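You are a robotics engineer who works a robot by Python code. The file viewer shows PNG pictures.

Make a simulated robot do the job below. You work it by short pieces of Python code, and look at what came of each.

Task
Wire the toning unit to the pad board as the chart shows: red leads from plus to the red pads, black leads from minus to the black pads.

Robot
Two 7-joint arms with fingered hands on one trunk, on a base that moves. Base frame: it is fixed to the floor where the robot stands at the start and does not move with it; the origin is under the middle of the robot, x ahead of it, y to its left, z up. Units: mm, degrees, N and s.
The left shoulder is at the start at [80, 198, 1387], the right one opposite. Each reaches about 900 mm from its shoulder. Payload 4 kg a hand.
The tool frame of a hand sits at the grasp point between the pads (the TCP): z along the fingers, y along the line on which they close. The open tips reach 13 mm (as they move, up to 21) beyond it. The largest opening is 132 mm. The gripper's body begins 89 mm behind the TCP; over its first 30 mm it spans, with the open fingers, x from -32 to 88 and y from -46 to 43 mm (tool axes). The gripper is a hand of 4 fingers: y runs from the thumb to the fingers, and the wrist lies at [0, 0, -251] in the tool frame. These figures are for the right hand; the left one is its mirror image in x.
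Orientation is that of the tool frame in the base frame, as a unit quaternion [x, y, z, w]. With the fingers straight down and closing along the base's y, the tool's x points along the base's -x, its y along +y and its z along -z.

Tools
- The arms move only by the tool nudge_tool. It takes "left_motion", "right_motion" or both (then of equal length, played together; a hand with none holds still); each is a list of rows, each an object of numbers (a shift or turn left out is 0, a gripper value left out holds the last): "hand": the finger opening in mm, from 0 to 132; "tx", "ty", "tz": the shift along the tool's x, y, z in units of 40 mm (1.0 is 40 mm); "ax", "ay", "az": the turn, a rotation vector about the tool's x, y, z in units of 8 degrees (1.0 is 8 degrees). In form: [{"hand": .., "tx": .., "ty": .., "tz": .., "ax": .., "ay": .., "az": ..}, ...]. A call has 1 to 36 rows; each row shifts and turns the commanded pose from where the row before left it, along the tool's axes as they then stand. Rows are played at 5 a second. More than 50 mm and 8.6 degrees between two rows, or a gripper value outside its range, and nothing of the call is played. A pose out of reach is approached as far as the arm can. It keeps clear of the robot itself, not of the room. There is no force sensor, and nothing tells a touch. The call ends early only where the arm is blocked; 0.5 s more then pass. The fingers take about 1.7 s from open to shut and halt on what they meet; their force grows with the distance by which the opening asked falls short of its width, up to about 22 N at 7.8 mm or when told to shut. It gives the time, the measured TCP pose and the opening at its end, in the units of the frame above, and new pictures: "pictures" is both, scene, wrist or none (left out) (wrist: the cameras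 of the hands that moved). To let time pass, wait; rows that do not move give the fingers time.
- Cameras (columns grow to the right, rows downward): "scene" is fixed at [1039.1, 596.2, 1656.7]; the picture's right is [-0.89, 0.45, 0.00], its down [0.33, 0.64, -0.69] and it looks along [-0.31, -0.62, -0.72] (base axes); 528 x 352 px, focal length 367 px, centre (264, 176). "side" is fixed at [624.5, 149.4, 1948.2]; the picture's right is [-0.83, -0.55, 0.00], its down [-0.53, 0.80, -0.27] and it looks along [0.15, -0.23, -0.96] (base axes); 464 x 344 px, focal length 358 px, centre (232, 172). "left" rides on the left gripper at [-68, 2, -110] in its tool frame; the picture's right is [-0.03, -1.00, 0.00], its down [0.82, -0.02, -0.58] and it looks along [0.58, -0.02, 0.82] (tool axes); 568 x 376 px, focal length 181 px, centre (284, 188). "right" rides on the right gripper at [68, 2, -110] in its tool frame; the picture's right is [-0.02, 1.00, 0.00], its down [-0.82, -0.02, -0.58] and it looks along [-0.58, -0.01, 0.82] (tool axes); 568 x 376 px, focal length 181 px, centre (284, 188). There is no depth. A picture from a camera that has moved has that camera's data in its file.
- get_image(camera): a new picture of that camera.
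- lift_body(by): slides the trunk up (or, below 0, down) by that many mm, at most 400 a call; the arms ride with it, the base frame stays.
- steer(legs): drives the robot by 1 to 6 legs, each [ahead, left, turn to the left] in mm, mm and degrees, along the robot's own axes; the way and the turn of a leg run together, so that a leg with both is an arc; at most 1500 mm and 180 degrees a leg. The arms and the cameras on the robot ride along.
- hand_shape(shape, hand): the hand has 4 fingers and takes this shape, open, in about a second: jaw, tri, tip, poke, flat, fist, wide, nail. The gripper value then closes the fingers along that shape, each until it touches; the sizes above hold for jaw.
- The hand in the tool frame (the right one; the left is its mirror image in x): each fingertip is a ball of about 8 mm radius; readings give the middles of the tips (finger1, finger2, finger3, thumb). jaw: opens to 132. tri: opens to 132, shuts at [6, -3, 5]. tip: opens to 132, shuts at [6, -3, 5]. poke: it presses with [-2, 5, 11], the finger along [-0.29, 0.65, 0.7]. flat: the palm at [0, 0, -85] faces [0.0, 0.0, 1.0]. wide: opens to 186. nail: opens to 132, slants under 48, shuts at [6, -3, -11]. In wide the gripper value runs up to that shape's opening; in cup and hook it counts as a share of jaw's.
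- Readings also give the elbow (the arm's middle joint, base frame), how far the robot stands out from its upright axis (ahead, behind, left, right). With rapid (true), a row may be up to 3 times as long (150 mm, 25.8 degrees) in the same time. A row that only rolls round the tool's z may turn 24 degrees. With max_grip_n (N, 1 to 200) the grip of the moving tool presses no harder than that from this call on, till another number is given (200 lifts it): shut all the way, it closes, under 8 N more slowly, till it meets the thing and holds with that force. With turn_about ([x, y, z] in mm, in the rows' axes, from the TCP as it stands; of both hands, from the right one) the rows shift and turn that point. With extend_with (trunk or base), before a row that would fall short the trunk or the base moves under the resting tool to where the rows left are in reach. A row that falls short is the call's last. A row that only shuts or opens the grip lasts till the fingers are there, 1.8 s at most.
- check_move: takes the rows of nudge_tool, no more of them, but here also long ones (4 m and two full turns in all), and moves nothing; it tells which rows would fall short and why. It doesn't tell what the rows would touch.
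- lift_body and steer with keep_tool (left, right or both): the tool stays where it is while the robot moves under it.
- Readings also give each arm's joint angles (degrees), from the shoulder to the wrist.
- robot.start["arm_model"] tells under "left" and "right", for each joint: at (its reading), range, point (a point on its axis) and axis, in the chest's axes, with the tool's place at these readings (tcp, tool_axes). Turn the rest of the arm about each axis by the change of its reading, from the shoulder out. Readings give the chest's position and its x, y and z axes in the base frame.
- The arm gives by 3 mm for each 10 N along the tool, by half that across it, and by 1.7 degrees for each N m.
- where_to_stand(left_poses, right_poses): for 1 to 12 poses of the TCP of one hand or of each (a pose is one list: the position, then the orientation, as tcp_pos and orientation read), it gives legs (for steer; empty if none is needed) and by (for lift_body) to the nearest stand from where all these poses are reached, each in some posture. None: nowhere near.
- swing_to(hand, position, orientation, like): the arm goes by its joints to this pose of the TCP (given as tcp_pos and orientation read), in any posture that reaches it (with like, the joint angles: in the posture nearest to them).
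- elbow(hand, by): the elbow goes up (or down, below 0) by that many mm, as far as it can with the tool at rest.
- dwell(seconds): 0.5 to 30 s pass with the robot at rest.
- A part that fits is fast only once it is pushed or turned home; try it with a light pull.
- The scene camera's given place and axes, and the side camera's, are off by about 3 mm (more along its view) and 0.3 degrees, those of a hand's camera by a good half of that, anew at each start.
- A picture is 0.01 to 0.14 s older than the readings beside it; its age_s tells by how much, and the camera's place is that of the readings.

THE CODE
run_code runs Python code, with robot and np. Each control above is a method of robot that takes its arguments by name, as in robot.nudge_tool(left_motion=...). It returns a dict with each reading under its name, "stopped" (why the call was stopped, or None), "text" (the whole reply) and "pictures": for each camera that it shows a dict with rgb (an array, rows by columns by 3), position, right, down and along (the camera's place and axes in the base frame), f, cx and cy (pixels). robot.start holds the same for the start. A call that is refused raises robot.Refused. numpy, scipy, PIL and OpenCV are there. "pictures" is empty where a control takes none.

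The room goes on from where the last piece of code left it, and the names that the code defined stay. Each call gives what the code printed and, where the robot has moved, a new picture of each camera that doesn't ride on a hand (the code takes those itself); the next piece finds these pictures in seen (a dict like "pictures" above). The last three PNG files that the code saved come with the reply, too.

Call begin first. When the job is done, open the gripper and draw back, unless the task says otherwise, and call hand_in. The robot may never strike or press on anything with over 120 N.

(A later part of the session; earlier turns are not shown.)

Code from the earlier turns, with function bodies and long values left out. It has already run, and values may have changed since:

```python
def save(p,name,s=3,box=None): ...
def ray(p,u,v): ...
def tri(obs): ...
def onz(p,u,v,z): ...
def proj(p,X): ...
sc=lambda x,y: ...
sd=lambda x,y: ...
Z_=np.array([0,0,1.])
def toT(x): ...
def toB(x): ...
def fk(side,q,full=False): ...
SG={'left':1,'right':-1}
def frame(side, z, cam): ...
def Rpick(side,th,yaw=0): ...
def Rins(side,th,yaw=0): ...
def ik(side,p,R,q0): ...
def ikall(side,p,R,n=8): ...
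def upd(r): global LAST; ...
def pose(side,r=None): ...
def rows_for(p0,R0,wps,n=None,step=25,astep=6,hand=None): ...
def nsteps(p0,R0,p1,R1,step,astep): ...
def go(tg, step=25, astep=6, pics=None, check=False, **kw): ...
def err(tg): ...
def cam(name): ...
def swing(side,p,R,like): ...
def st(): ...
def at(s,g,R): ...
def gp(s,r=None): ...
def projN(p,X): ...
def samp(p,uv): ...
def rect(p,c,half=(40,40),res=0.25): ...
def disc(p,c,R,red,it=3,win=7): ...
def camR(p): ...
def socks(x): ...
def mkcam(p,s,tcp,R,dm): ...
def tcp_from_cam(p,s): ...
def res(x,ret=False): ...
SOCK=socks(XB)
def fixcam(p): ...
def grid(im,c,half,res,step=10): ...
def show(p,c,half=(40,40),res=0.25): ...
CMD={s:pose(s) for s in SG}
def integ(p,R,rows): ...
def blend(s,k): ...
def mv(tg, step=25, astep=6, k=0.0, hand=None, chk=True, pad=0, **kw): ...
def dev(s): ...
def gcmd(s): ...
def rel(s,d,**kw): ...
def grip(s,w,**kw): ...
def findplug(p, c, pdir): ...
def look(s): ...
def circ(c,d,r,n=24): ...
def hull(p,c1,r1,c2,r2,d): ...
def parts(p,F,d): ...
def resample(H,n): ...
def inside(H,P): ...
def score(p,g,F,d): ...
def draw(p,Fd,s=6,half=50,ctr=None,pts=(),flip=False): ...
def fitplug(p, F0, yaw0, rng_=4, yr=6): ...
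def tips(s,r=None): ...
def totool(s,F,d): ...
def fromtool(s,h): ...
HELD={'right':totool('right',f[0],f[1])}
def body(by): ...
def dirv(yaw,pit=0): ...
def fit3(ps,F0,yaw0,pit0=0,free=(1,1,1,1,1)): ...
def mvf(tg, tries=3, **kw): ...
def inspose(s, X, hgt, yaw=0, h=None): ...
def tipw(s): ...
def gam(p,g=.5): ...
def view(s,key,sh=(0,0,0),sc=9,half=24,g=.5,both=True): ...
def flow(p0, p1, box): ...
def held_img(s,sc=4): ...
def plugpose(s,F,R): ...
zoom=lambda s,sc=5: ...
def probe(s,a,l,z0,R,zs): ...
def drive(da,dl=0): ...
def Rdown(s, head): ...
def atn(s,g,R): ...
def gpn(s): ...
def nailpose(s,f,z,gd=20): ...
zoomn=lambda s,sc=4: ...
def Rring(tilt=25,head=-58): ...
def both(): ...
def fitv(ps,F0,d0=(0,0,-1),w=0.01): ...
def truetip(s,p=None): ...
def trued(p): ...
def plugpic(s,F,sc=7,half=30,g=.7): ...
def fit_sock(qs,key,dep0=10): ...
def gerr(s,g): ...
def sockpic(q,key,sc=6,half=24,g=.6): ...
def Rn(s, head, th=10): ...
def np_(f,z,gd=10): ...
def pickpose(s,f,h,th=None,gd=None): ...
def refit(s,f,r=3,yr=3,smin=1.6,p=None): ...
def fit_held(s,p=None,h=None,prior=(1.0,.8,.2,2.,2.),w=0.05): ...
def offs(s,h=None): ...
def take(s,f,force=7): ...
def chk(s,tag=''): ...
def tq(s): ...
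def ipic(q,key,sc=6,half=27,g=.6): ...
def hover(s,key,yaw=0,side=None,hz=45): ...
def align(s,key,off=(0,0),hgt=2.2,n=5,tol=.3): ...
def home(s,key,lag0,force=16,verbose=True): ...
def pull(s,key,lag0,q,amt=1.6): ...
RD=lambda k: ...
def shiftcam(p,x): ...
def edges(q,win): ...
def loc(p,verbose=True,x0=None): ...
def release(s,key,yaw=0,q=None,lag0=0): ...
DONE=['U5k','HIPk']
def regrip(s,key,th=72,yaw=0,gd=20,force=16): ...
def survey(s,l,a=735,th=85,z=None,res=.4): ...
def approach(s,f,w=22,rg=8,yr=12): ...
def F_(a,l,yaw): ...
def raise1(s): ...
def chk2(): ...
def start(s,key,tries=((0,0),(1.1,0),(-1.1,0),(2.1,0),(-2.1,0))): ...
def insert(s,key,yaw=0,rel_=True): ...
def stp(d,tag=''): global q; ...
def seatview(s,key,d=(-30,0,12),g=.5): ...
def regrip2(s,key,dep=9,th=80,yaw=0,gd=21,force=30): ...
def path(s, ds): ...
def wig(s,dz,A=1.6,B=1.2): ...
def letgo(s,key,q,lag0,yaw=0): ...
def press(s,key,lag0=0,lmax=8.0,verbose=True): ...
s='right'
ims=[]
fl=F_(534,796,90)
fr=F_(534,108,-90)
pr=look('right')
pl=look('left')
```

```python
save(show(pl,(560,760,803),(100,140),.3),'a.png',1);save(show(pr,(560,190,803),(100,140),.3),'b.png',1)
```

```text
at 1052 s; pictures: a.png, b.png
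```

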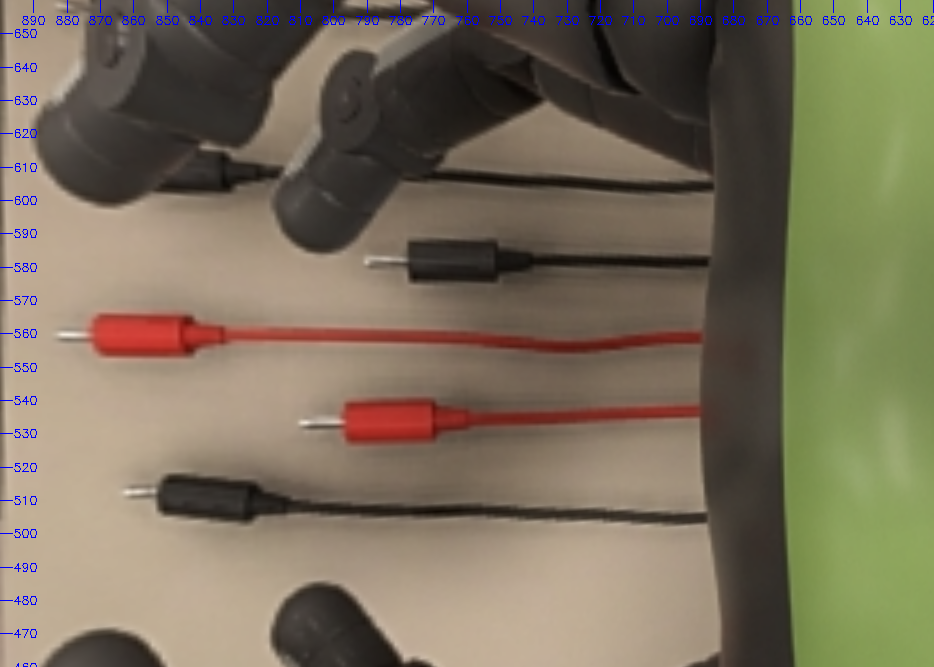

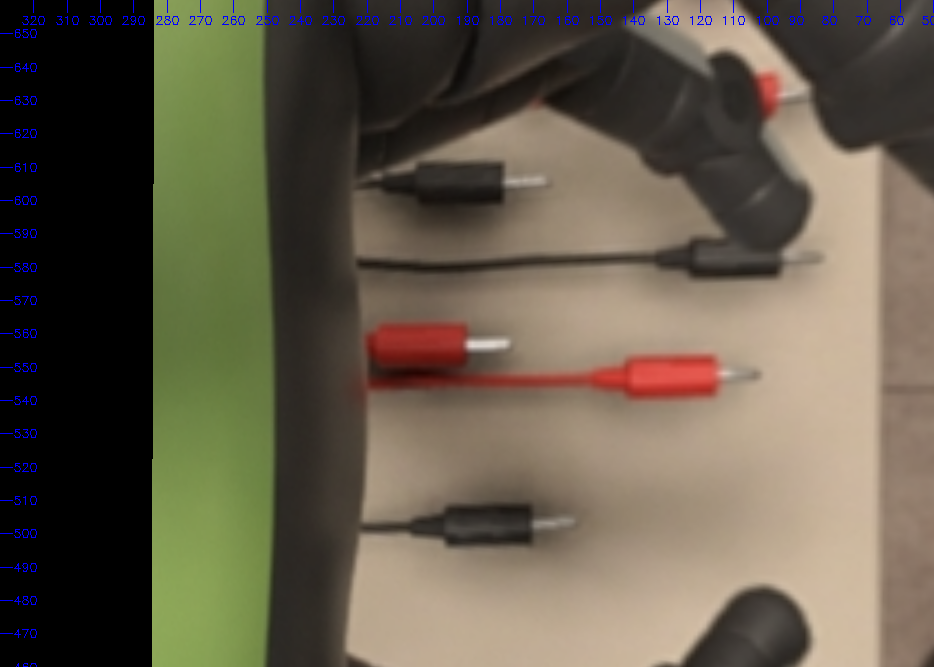

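```python
fl=F_(533.5,796,90);fr=F_(547,115,-88)
fl,p=approach('left',fl,w=20)
im=take('left',fl);save(im,'a.png',1.4)
```

```text
fit [532.19 795.84] 92.0 score 3.6 dev [-1.08 -1.63  1.24]
  fit [533.27 795.59] 91.3 score 3.8 dev [ 0.71  0.11 -0.82]
  fit [533.29 794.75] 91.5 score 3.7 dev [-1.81  0.99  0.84]
  fit [532.27 794.95] 91.6 score 3.8 dev [0.52 0.23 2.24]
  l shift 0.23
  grip 0.0 [[17.6, 11.9, 6.3], [18.0, -15.8, 6.2]]
  before off-axis 2.6 gd 21.7 pitch 18.0 yaw 0.1 
  after  off-axis 3.2 gd 21.6 pitch 18.9 yaw 1.0 2.9 [[17.3, 9.3, 6.0], [18.3, -12.0, 5.1]]
at 1061 s; pictures: scene, side, a.png
```

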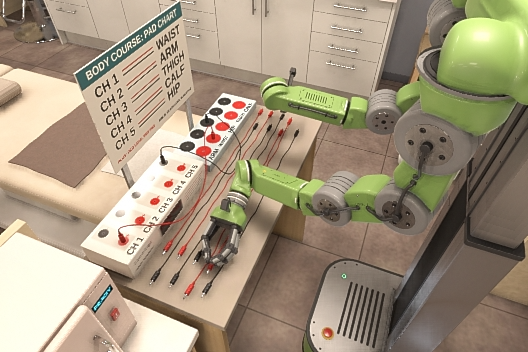

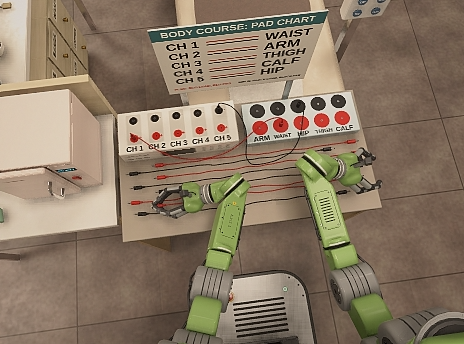

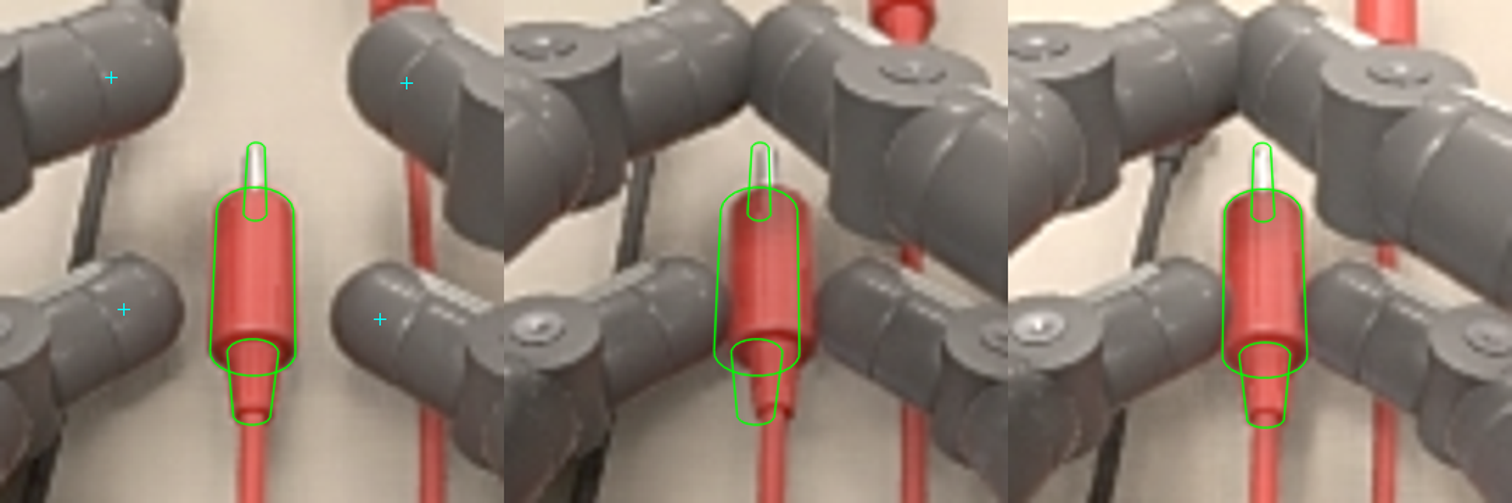

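```python
def raise1(s,inw=14,da=0):
    g=gcmd(s);mvf({s:at(s,[g[0]+da,g[1]-SG[s]*inw,872],Rpick(s,35))},step=14,astep=5,k=.3)
raise1('left');p,h,sc_=chk('left')
fr,p=approach('right',fr,w=22,rg=10)
im=take('right',fr);save(im,'a.png',1.4)
```

```text
off-axis 2.6 gd 21.7 pitch 18.5 yaw 1.2 score 3.1 w 0.0 [  9.3 -12. ] t 1065.2
  fit [549.95 115.78] -87.8 score 3.2 dev [ 0.22  0.49 -0.44]
  fit [548.58 115.39] -88.7 score 2.7 dev [0.2  0.39 0.44]
  fit [549.12 115.33] -88.5 score 3.0 dev [ 1.2  -0.1  -0.26]
  fit [547.89 116.08] -88.3 score 3.1 dev [ 1.15 -0.8   1.54]
  l shift -0.78
  grip 0.0 [[-18.5, 14.3, 5.4], [-17.4, -12.9, 5.2]]
  before off-axis 2.6 gd 20.7 pitch 18.0 yaw -0.2 
  after  off-axis 2.3 gd 20.8 pitch 18.3 yaw -0.5 2.5 [[-17.0, 11.8, 6.6], [-18.1, -11.2, 4.8]]
at 1079 s; pictures: scene, side, a.png
```

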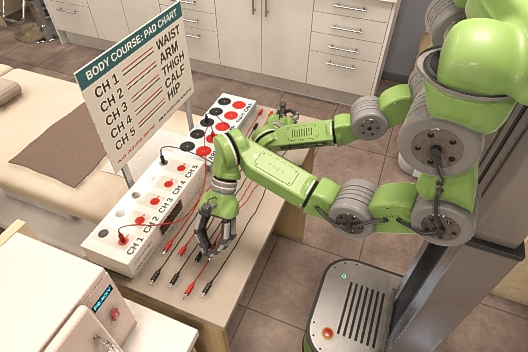

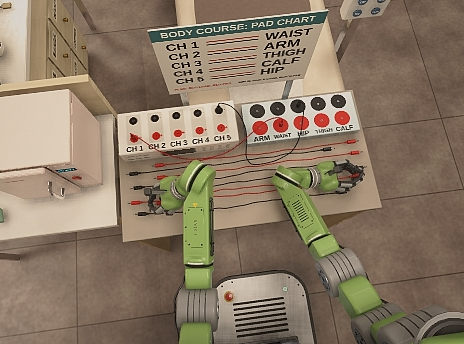

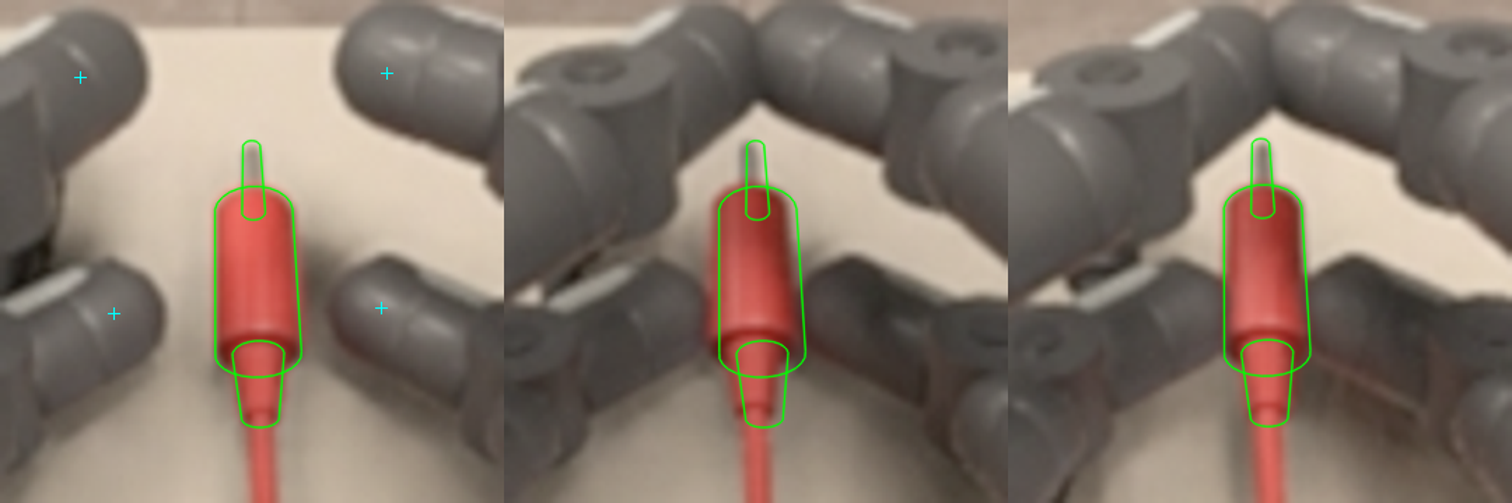

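```python
raise1('right',22)
mvf({'left':at('left',[535,715,930],Rpick('left',30)),'right':at('right',[535,175,930],Rpick('right',30))},step=14,astep=5,k=.3)
save(chk2(),'a.png',1.3);st()
```

```text
left off-axis 2.7 gd 21.7 pitch 18.5 yaw 1.4 score 2.9 w 0.0 [  9.3 -12. ] t 1085.2
right off-axis 1.5 gd 20.9 pitch 16.9 yaw -0.2 score 2.7 w 0.0 [ 11.8 -11.2] t 1085.2
left [535.66 727.93 943.5 ] z [0.0, 0.51, -0.86] w 0.0 q [-9.7, -20.6, 78.3, 52.4, 26.5, -146.4, -123.2] elb [ 238.01  651.97 1090.9 ]
right [534.84 160.88 943.8 ] z [0.0, -0.5, -0.86] w 0.0 q [-1.9, -21.2, 76.8, 55.4, 21.4, -139.4, -135.8] elb [ 234.07  279.63 1085.2 ]
chest [  59.03  474.58 1307.6 ] t 1085.2
at 1086 s; pictures: scene, side, a.png
```

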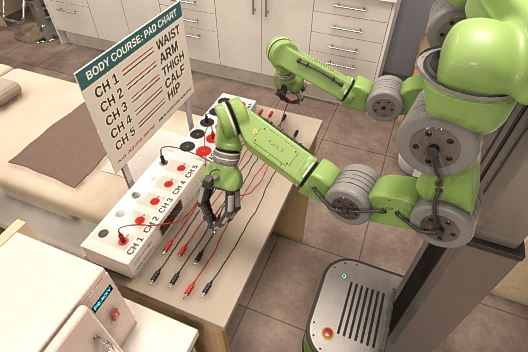

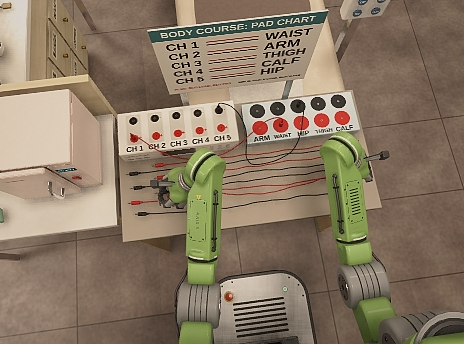

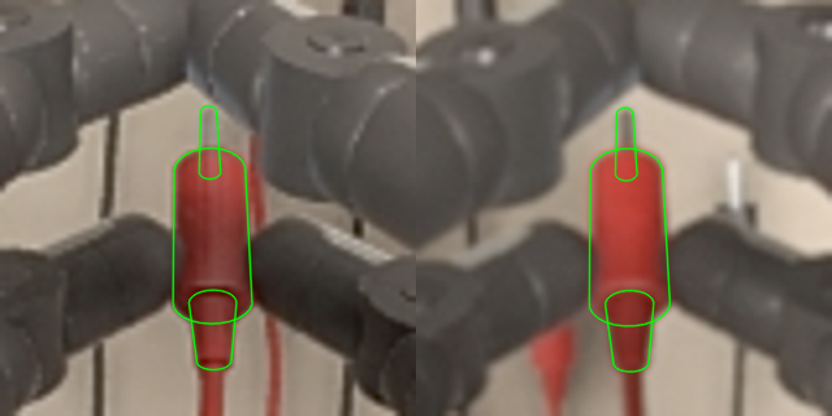

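```python
DEP={'U1r':14.1,'U5k':14.3,'HIPk':14.1,'WAISTr':14.2}
def seat(s,key,q,lag0,yaw=0,ims=None):
    ims=ims if ims is not None else []
    q=press(s,key,lag0);ims.append(ipic(q,key,5,32,.55))
    im,dep=letgo(s,key,q,lag0,yaw)
    for k in range(2):
        if dep>=13.5: break
        if dep<6: save(np.hstack(ims+[im[:320]]),'a.png',1);raise RuntimeError('plug not in')
        q,lag0=regrip2(s,key,dep,th=79,yaw=yaw,gd=21.5);q=press(s,key,lag0);im,dep=letgo(s,key,q,lag0,yaw)
    DEP[key]=round(float(dep),1);print(key,'depth',DEP[key])
    if key not in DONE: DONE.append(key)
    rel(s,-dirv(yaw)*10+Z_*25,step=14)
    return np.hstack(ims+[im[:320]])
def insert2(s,key,yaw=0,**kw):
    i0=hover(s,key,yaw,**kw)
    q,lag0=start(s,key);i1=ipic(q,key,5,32)
    grip(s,0,max_grip_n=16)
    return seat(s,key,q,lag0,yaw,[i0,i1])
mvf({'left':at('left',[640,640,975],Rins('left',72)),'right':at('right',[640,165,945],Rins('right',72))},step=14,astep=5,k=.3)
im=chk2()
i=insert2('right','CALFr');save(i,'a.png',1.1);save(im,'b.png',1)
```

```text
left off-axis 2.8 gd 21.8 pitch 17.8 yaw 0.4 score 5.3 w 0.0 [  9.3 -12. ] t 1092.8
right off-axis 1.8 gd 20.9 pitch 16.3 yaw -1.0 score 3.4 w 0.0 [ 11.8 -11.2] t 1092.8
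hover off-axis 2.0 gd 21.0 pitch 16.2 yaw -0.8 score 3.7 w 0.0 [ 11.8 -11.2] t 1097.6
  aligned [ 0.19 -0.25  2.51] lag [-0.54 -0.82 -0.69] 1
  start (0, 0) [(-0.9, 0.2), (-2.3, 0.3), (-3.0, 1.2), (-4.1, 1.7)]
  in hand now off-axis 2.1 gd 21.0 pitch 15.4 yaw -0.4 change [-0.2  0.   0.  -0.4 -0.8]
  press p -5.6/2.2/x0.3 | p -7.8/1.7/x0.1 | p -8.5/3.0/x0.6 | p -8.9/3.4/x0.6 | w -9.6/4.0/x0.3 | w -10.4/4.5/x0.8 | w -10.8/5.4/x0.4 | w -11.3/6.2/x0.6 | w -11.8/6.6/x0.6 | w -12.8/6.6/x0.3 | w -13.2/7.3/x0.5 | w -13.3/8.2/x0.5 | w -13.4/9.0/x0.8 | w -13.5/10.0/x0.8
  seat CALFr [11.34  0.18  1.99] [11.2  -0.16  2.01]
  regrip err [-0.33 -0.03  0.33] lag0 [ 0.08  0.23 -0.74]
  press p -12.6/0.7/x0.2 | p -13.4/1.9/x0.9 | p -13.6/3.6/x1.4 | w -14.3/4.1/x1.6 | w -14.9/4.8/x1.4 | w -15.4/5.6/x1.4 | w -16.7/5.3/x0.8 | w -16.8/6.5/x0.8 | w -17.0/7.2/x1.1
  seat CALFr [14.43 -0.36  0.23] [13.25 -0.48 -3.42]
CALFr depth 13.8
at 1173 s; pictures: scene, side, a.png, b.png
```

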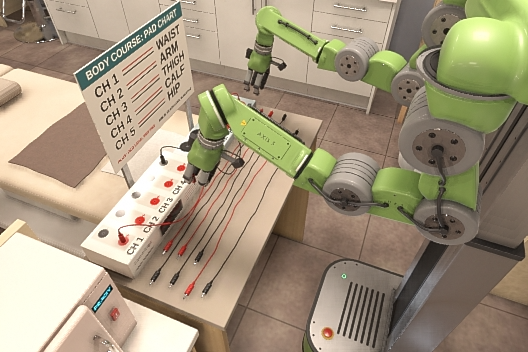

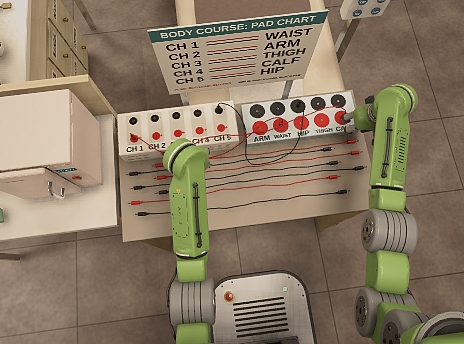

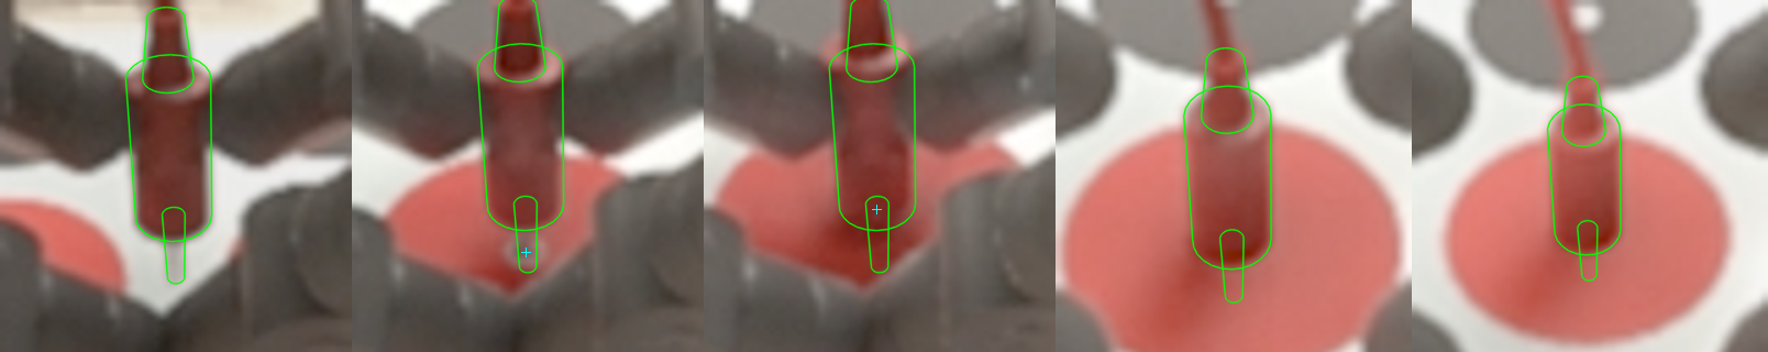

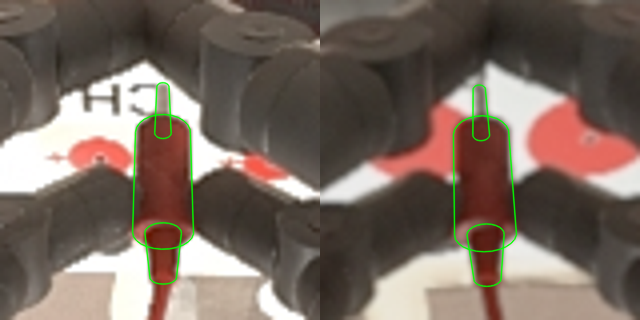

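```python
def seat(s,key,q,lag0,yaw=0,ims=None):
    ims=ims if ims is not None else []
    q=press(s,key,lag0,lmax=4.0);ims.append(ipic(q,key,5,32,.55))
    im,dep=letgo(s,key,q,lag0,yaw)
    for k in range(3):
        if dep>=13.5 and k>0: break
        if dep<5.5: save(np.hstack(ims+[im[:320]]),'a.png',1);raise RuntimeError('plug not in')
        q,lag0=regrip2(s,key,dep,th=79,yaw=yaw,gd=21.5);q=press(s,key,lag0);im,dep=letgo(s,key,q,lag0,yaw)
    DEP[key]=round(float(dep),1);print(key,'depth',DEP[key])
    if key not in DONE: DONE.append(key)
    rel(s,-dirv(yaw)*10+Z_*25,step=14)
    return np.hstack(ims+[im[:320]])
i=insert2('left','U4r');save(i,'a.png',1.1)
```

```text
hover off-axis 3.1 gd 21.8 pitch 18.5 yaw 0.0 score 5.4 w 0.0 [  9.3 -12. ] t 1178.4
  aligned [-0.05  0.28  2.35] lag [-0.8   0.5  -0.25] 3
  start (0, 0) [(-0.4, 0.6), (-1.9, 0.7), (-3.4, 0.7)]
  in hand now off-axis 4.2 gd 21.9 pitch 17.1 yaw 0.2 change [ 1.1 -0.  -0.  -0.2  1.4]
  press p -4.6/1.5/x0.6 | p -5.9/2.2/x0.6 | p -7.9/1.9/x0.3 | p -9.4/2.3/x0.3 | p -9.7/3.6/x1.0 | w -10.7/3.8/x0.5 | w -11.2/4.6/x0.9 | w -11.6/5.6/x0.1
  seat U4r [ 8.71 -0.22 -2.11] [ 8.37 -0.18 -4.02]
  regrip err [-0.31 -0.21 -0.64] lag0 [ 0.55 -0.16 -0.2 ]
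  press p -8.6/1.4/x-0.1 | p -8.9/3.0/x-0.2 | w -9.3/3.8/x-0.2 | w -9.5/4.9/x-0.8 | w -10.4/5.3/x0.8 | w -11.0/6.0/x0.1 | w -12.0/6.0/x-0.1 | w -13.2/5.8/x-0.0 | w -13.9/6.1/x0.2 | w -14.2/6.8/x0.0 | w -14.2/7.7/x-0.0 | w -14.4/8.5/x0.0
  seat U4r [15.35 -0.36  1.09] [14.6  -0.31 -0.58]
U4r depth 15.0
at 1236 s; pictures: scene, side, a.png
```

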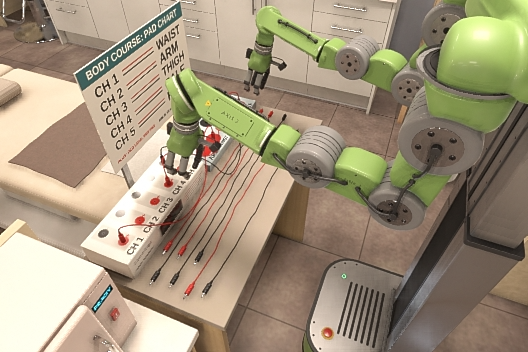

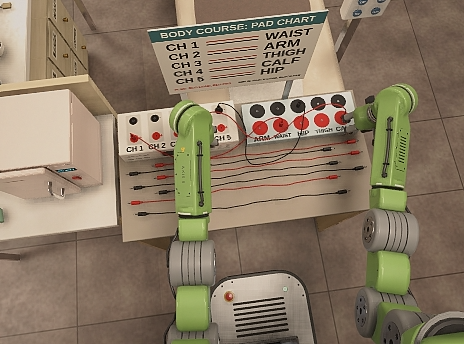

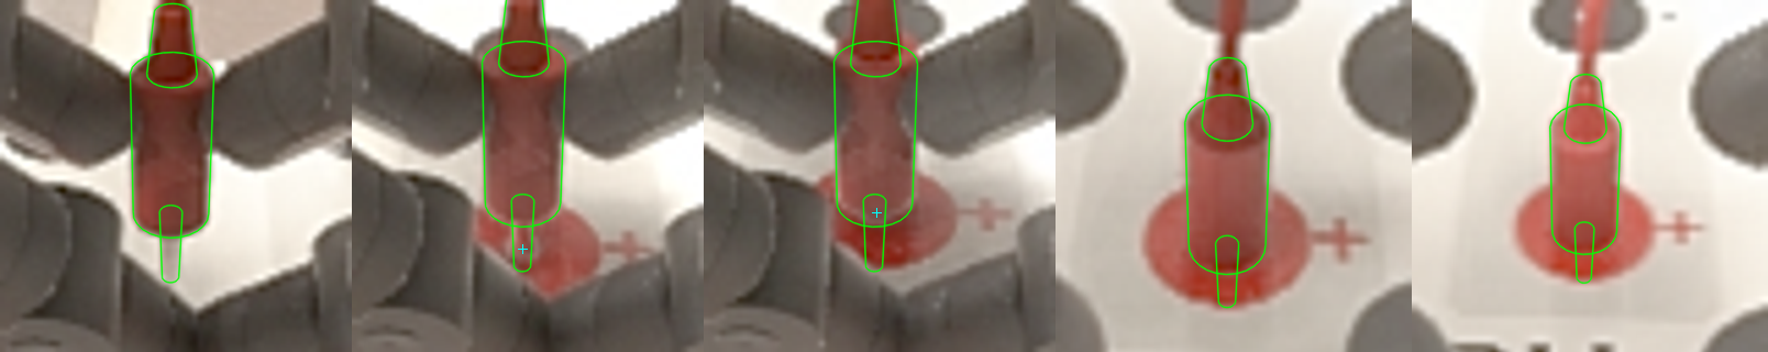

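```python
def overview(ll=660,lr=290,name='a.png'):
    mvf({s:(CMD[s][0]+[0,0,max(0,(1000 if s=='left' else 960)-gcmd(s)[2])],CMD[s][1]) for s in SG},step=20,hand=90)
    mvf({'right':at('right',[765,lr,985],Rins('right',86)),'left':at('left',[765,ll,1020],Rins('left',86))},step=20,k=.3)
    pr=look('right');pl=look('left')
    save(np.hstack([gam(pl,.8)['rgb'][::-1,::-1][120:],gam(pr,.8)['rgb'][::-1,::-1][120:]]),name,1.7);return pl,pr
def topick(fl,fr):
    mvf({'right':at('right',[640,220,960],Rins('right',72)),'left':at('left',[640,740,990],Rins('left',72))},step=22,k=.3,hand=60)
    mvf({'right':pickpose('right',fr,85,th=55),'left':pickpose('left',fl,85,th=55)},step=22,astep=6,k=.3)
    pr=look('right');pl=look('left')
    save(np.hstack([show(pl,(fl[0][0],fl[0][1]-30,803),(80,90),.3),show(pr,(fr[0][0],fr[0][1]+30,803),(80,90),.3)]),'b.png',1.3);return pl,pr
pl,pr=overview()
fl=F_(559.5,872,90);fr=F_(557,190,-90)
pl,pr=topick(fl,fr);st()
```

```text
left [557.04 856.02 912.1 ] z [-0.0, 0.82, -0.57] w 59.8 q [-2.7, -14.4, 65.8, 46.6, -14.9, -119.9, -143.8] elb [ 249.99  664.22 1047.7 ]
right [558.08 206.52 909.8 ] z [0.0, -0.82, -0.57] w 59.5 q [-18.1, -10.6, 71.1, 33.1, -3.7, -135.4, -121.7] elb [ 261.15  318.1  1070.  ]
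chest [  59.02  473.8  1289.6 ] t 1247.6
at 1248 s; pictures: scene, side, a.png, b.png
```

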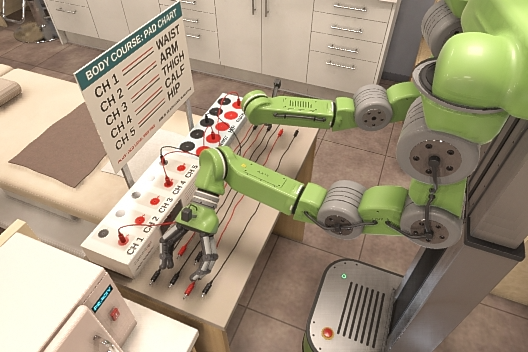

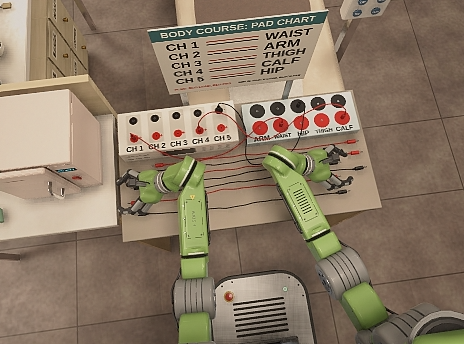

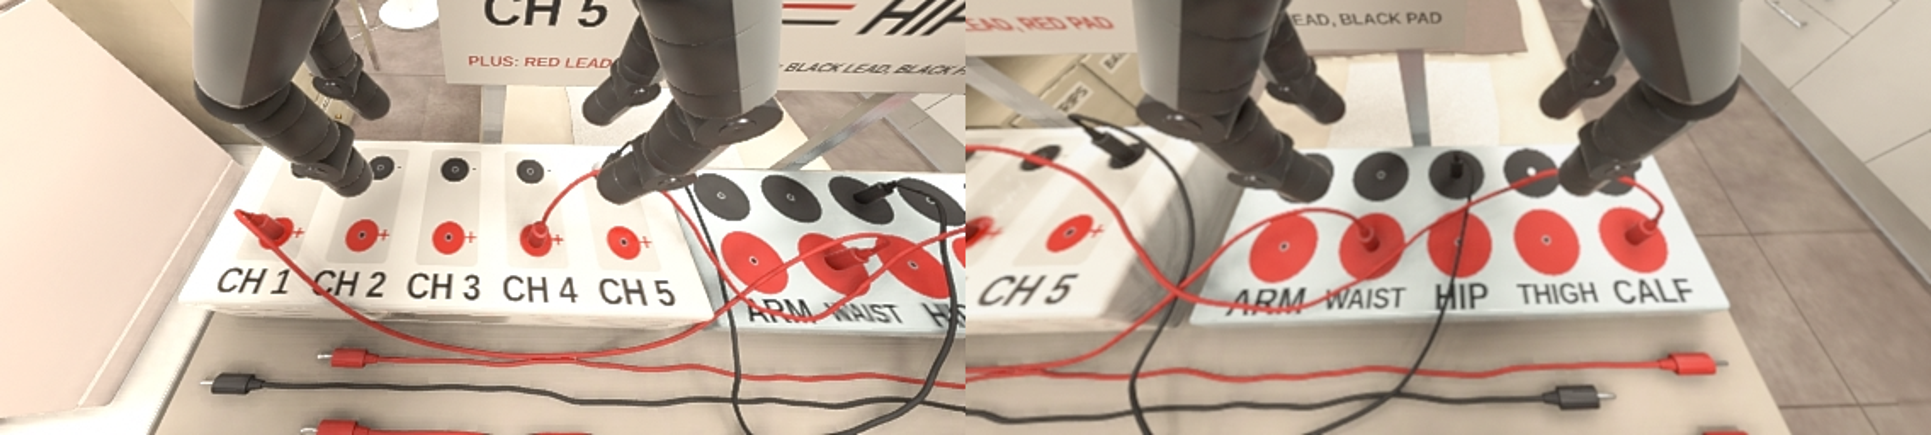

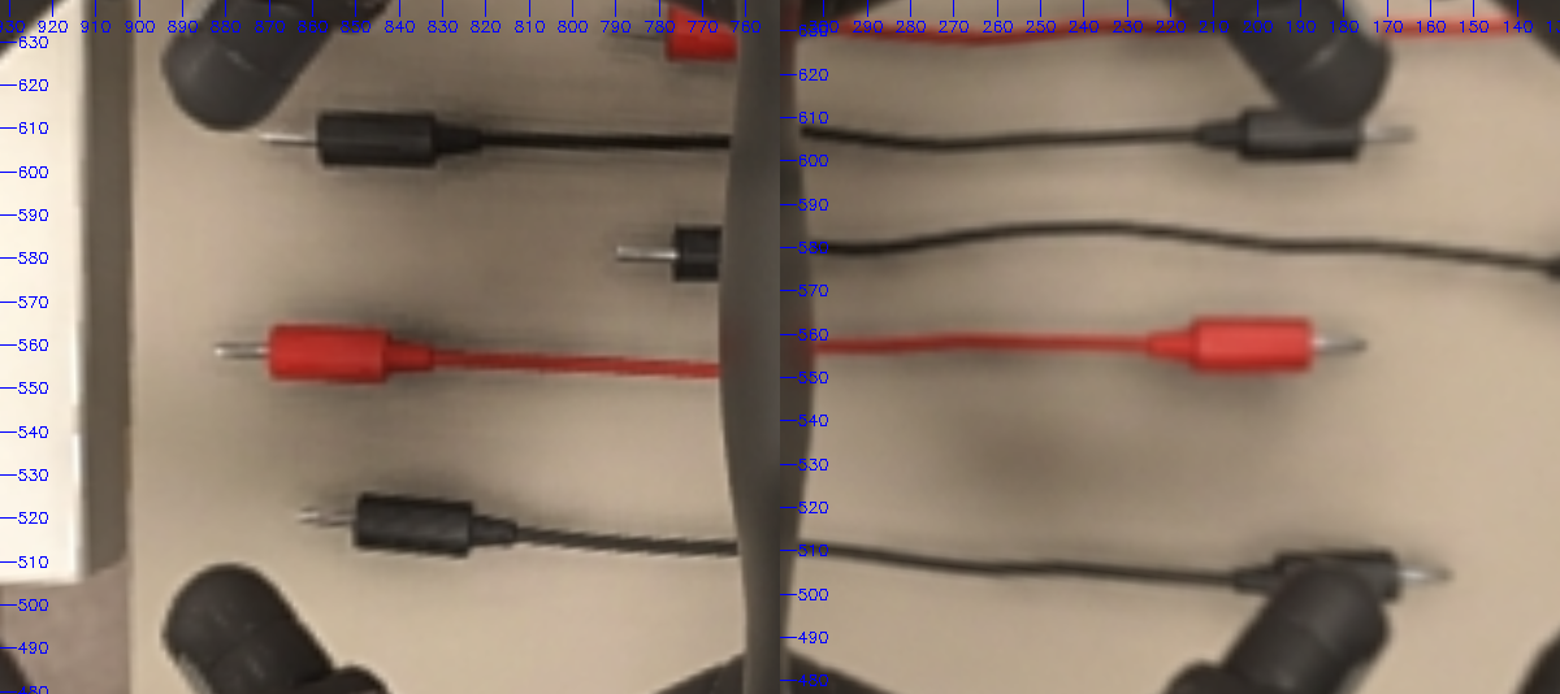

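```python
fr=F_(557.5,187,-90);fl=F_(558,869.5,89)
fr,p=approach('right',fr,w=20)
i1=take('right',fr)
raise1('right');p,h,sc_=chk('right')
fl,p=approach('left',fl,w=22,rg=10)
i2=take('left',fl);save(np.vstack([i1,i2]),'a.png',1.1)
```

```text
fit [557.23 188.8 ] -90.0 score 2.7 dev [-0.73  1.2  -0.02]
  fit [558.3  188.59] -89.6 score 2.9 dev [0.24 0.05 0.26]
  fit [557.14 189.52] -90.0 score 2.9 dev [-0.99 -0.23  0.04]
  fit [557.46 189.41] -89.9 score 2.9 dev [-0.98 -0.95  2.34]
  l shift 0.12
  grip 0.0 [[-17.9, 13.4, 5.8], [-17.7, -13.5, 5.8]]
  before off-axis 2.6 gd 21.6 pitch 18.0 yaw -0.1 
  after  off-axis 2.3 gd 21.7 pitch 16.9 yaw 0.2 2.6 [[-17.8, 11.8, 5.2], [-18.1, -13.3, 5.4]]
 off-axis 1.9 gd 21.7 pitch 16.6 yaw 0.4 score 2.3 w 0.0 [ 11.8 -13.3] t 1259.2
  fit [558.   870.46] 87.8 score 3.8 dev [ 0.41 -0.18  0.16]
  fit [558.31 870.59] 87.4 score 4.2 dev [0.76 0.12 0.92]
  fit [557.85 868.74] 87.7 score 4.0 dev [0.26 0.28 2.64]
  fit [555.57 866.57] 87.9 score 3.1 dev [ 3.62 -0.62  5.64]
  l shift -2.26
  grip 0.0 [[18.0, 11.5, 5.2], [17.8, -12.8, 4.8]]
  before off-axis 2.6 gd 19.2 pitch 18.0 yaw 0.2 
  after  off-axis -0.7 gd 19.5 pitch 19.7 yaw -0.8 2.3 [[17.6, 11.0, 5.4], [17.8, -12.8, 4.8]]
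at 1268 s; pictures: scene, side, a.png
```

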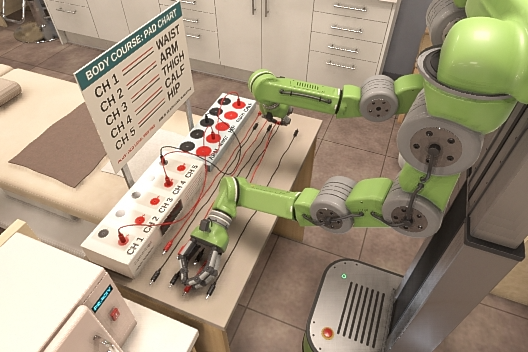

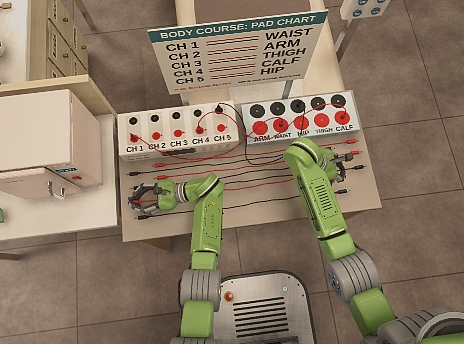

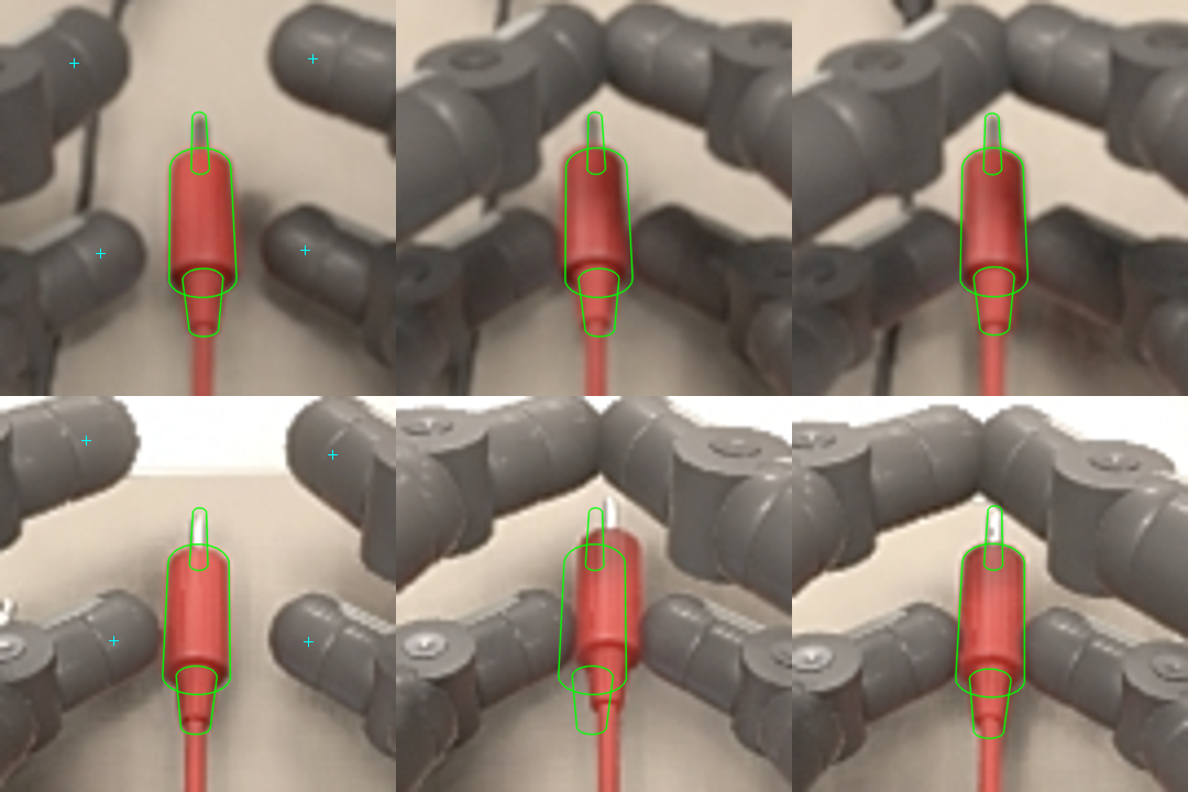

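```python
raise1('left',22)
mvf({'left':at('left',[555,770,930],Rpick('left',30)),'right':at('right',[555,230,930],Rpick('right',30))},step=14,astep=5,k=.3)
mvf({'left':at('left',[630,700,985],Rins('left',72)),'right':at('right',[630,215,950],Rins('right',72))},step=14,astep=5,k=.3)
ims=[]
for s in SG:
    p,h,sc_=chk(s,s);ims.append(draw(gam(p,.7),[fromtool(s,h)],8,36,flip=True))
save(np.hstack(ims),'a.png',1.3)
```

```text
left off-axis -1.4 gd 19.7 pitch 18.3 yaw -1.2 score 4.4 w 0.6 [ 11.  -12.8] t 1276.6
right off-axis 2.0 gd 21.7 pitch 17.4 yaw 0.6 score 2.6 w 0.0 [ 11.8 -13.3] t 1276.6
at 1277 s; pictures: scene, side, a.png
```

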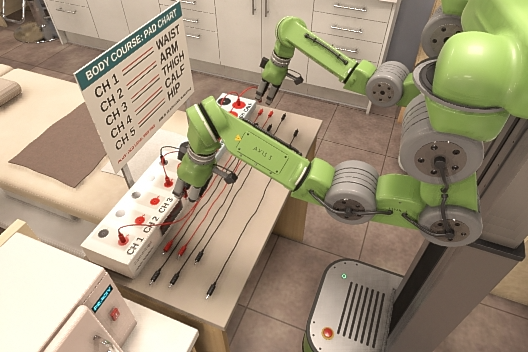

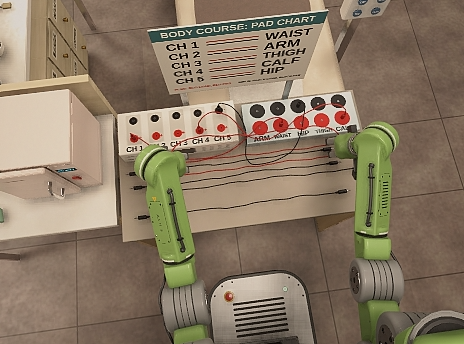

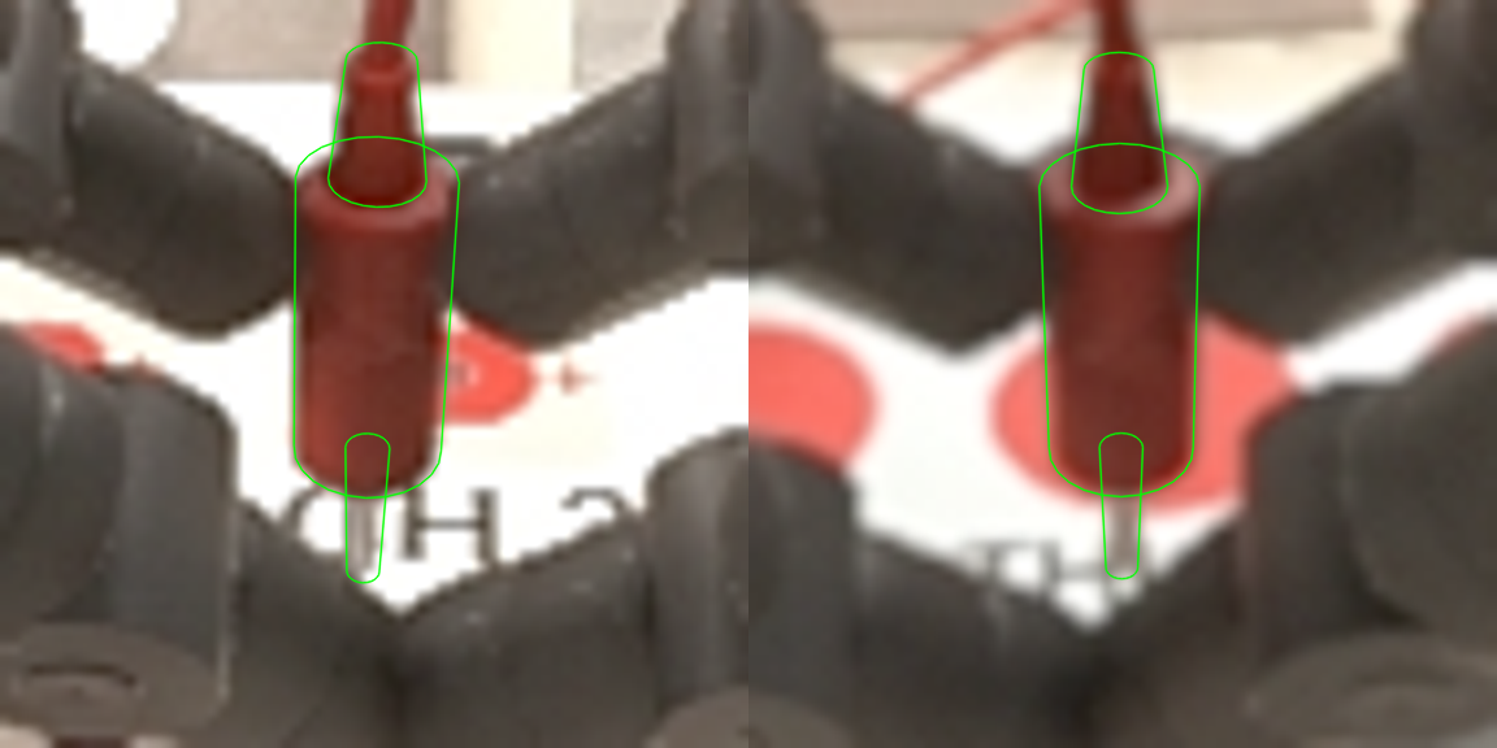

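```python
s='left';p=look(s);F0,d0=h0=fit_held(s,p)[0];ims=[]
camT=p['R'].T@(p['position']-p['tcp']);ray=F0-d0*10-camT;ray/=np.linalg.norm(ray);res=[]
for t in (0,1.5,3,4.5,6,7.5):
    h,x,sc_=fit_held(s,p,h=(F0+ray*t,d0),w=.02);print(t,offs(s,h),round(sc_,2));res.append(h)
    if t in(0,3,6): ims.append(draw(gam(p,.7),[fromtool(s,h)],8,36,flip=True))
save(np.hstack(ims),'a.png',1)
```

```text
0 off-axis -1.8 gd 20.1 pitch 14.6 yaw -1.1 4.71
1.5 off-axis -0.1 gd 21.0 pitch 17.8 yaw -1.1 4.73
3 off-axis 1.1 gd 21.9 pitch 18.4 yaw -1.1 4.93
4.5 off-axis 2.0 gd 22.6 pitch 18.5 yaw -1.1 5.03
6 off-axis 3.3 gd 23.5 pitch 19.6 yaw -1.2 5.09
7.5 off-axis 4.4 gd 24.3 pitch 19.8 yaw -1.1 5.15
at 1277 s; pictures: a.png
```

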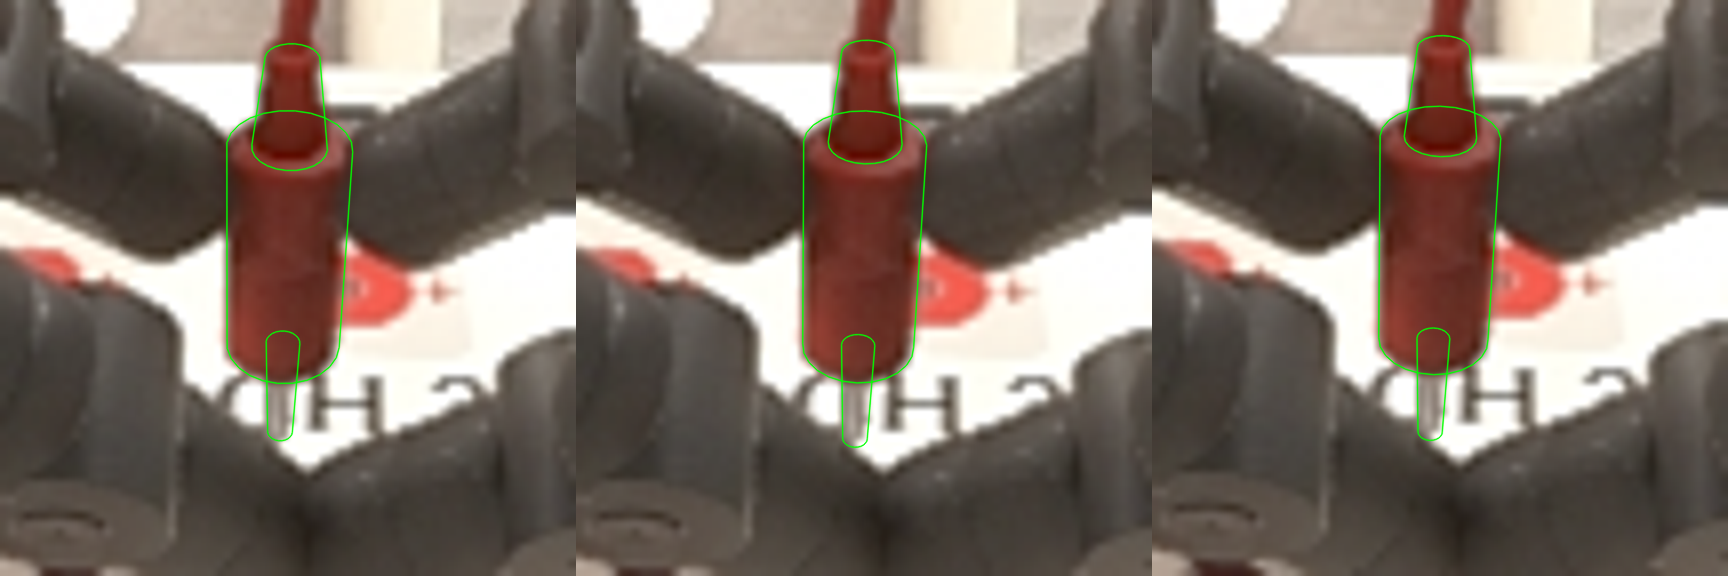

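```python
HELD['left']=fit_held('left',p,h=(F0+ray*5.3,d0),w=.05)[0];print(offs('left'))
def hover2(s,key,yaw=0,W=(-36,0),hz=45,via=None):
    X=SOCK[key];W=X+[W[0],W[1],0]
    mvf({s:inspose(s,W-[10,0,0],hz,yaw)},step=16,astep=4,k=.3)
    mv({s:inspose(s,W,12,yaw)},step=10,k=.3)
    p,h,sc_=chk(s,'hover');im=draw(gam(p,.6),[fromtool(s,h)],5,32,flip=True)
    if sc_<1.2 or np.linalg.norm(h[0]-HELD[s][0])>2.5: save(im,'a.png',1.5);raise RuntimeError('plug moved or poor fit')
    if sc_>2.2: HELD[s]=h
    for v in via or []: mv({s:inspose(s,X+[v[0],v[1],0],v[2],yaw)},step=8)
    mv({s:inspose(s,X,6,yaw)},step=8)
    return im
def raw(s,name='b.png',sc=2,g=.7): save(gam(look(s),g)['rgb'][::-1,::-1],name,sc)
s='right';key='THIGHr'
i0=hover2(s,key,via=[(-20,0,7)]);q=tq(s);h,x,sc_=fit_held(s,q);print(offs(s,h),sc_)
save(np.hstack([i0,ipic(q,key,5,32)]),'a.png',1.5);raw(s)
```

```text
off-axis 2.5 gd 23.0 pitch 18.7 yaw -1.2
hover off-axis 1.9 gd 21.8 pitch 15.7 yaw -0.0 score 1.7 w 0.0 [ 11.8 -13.3] t 1279.8
off-axis 2.0 gd 21.8 pitch 16.4 yaw 0.4 2.393450364631416
at 1282 s; pictures: scene, side, a.png, b.png
```

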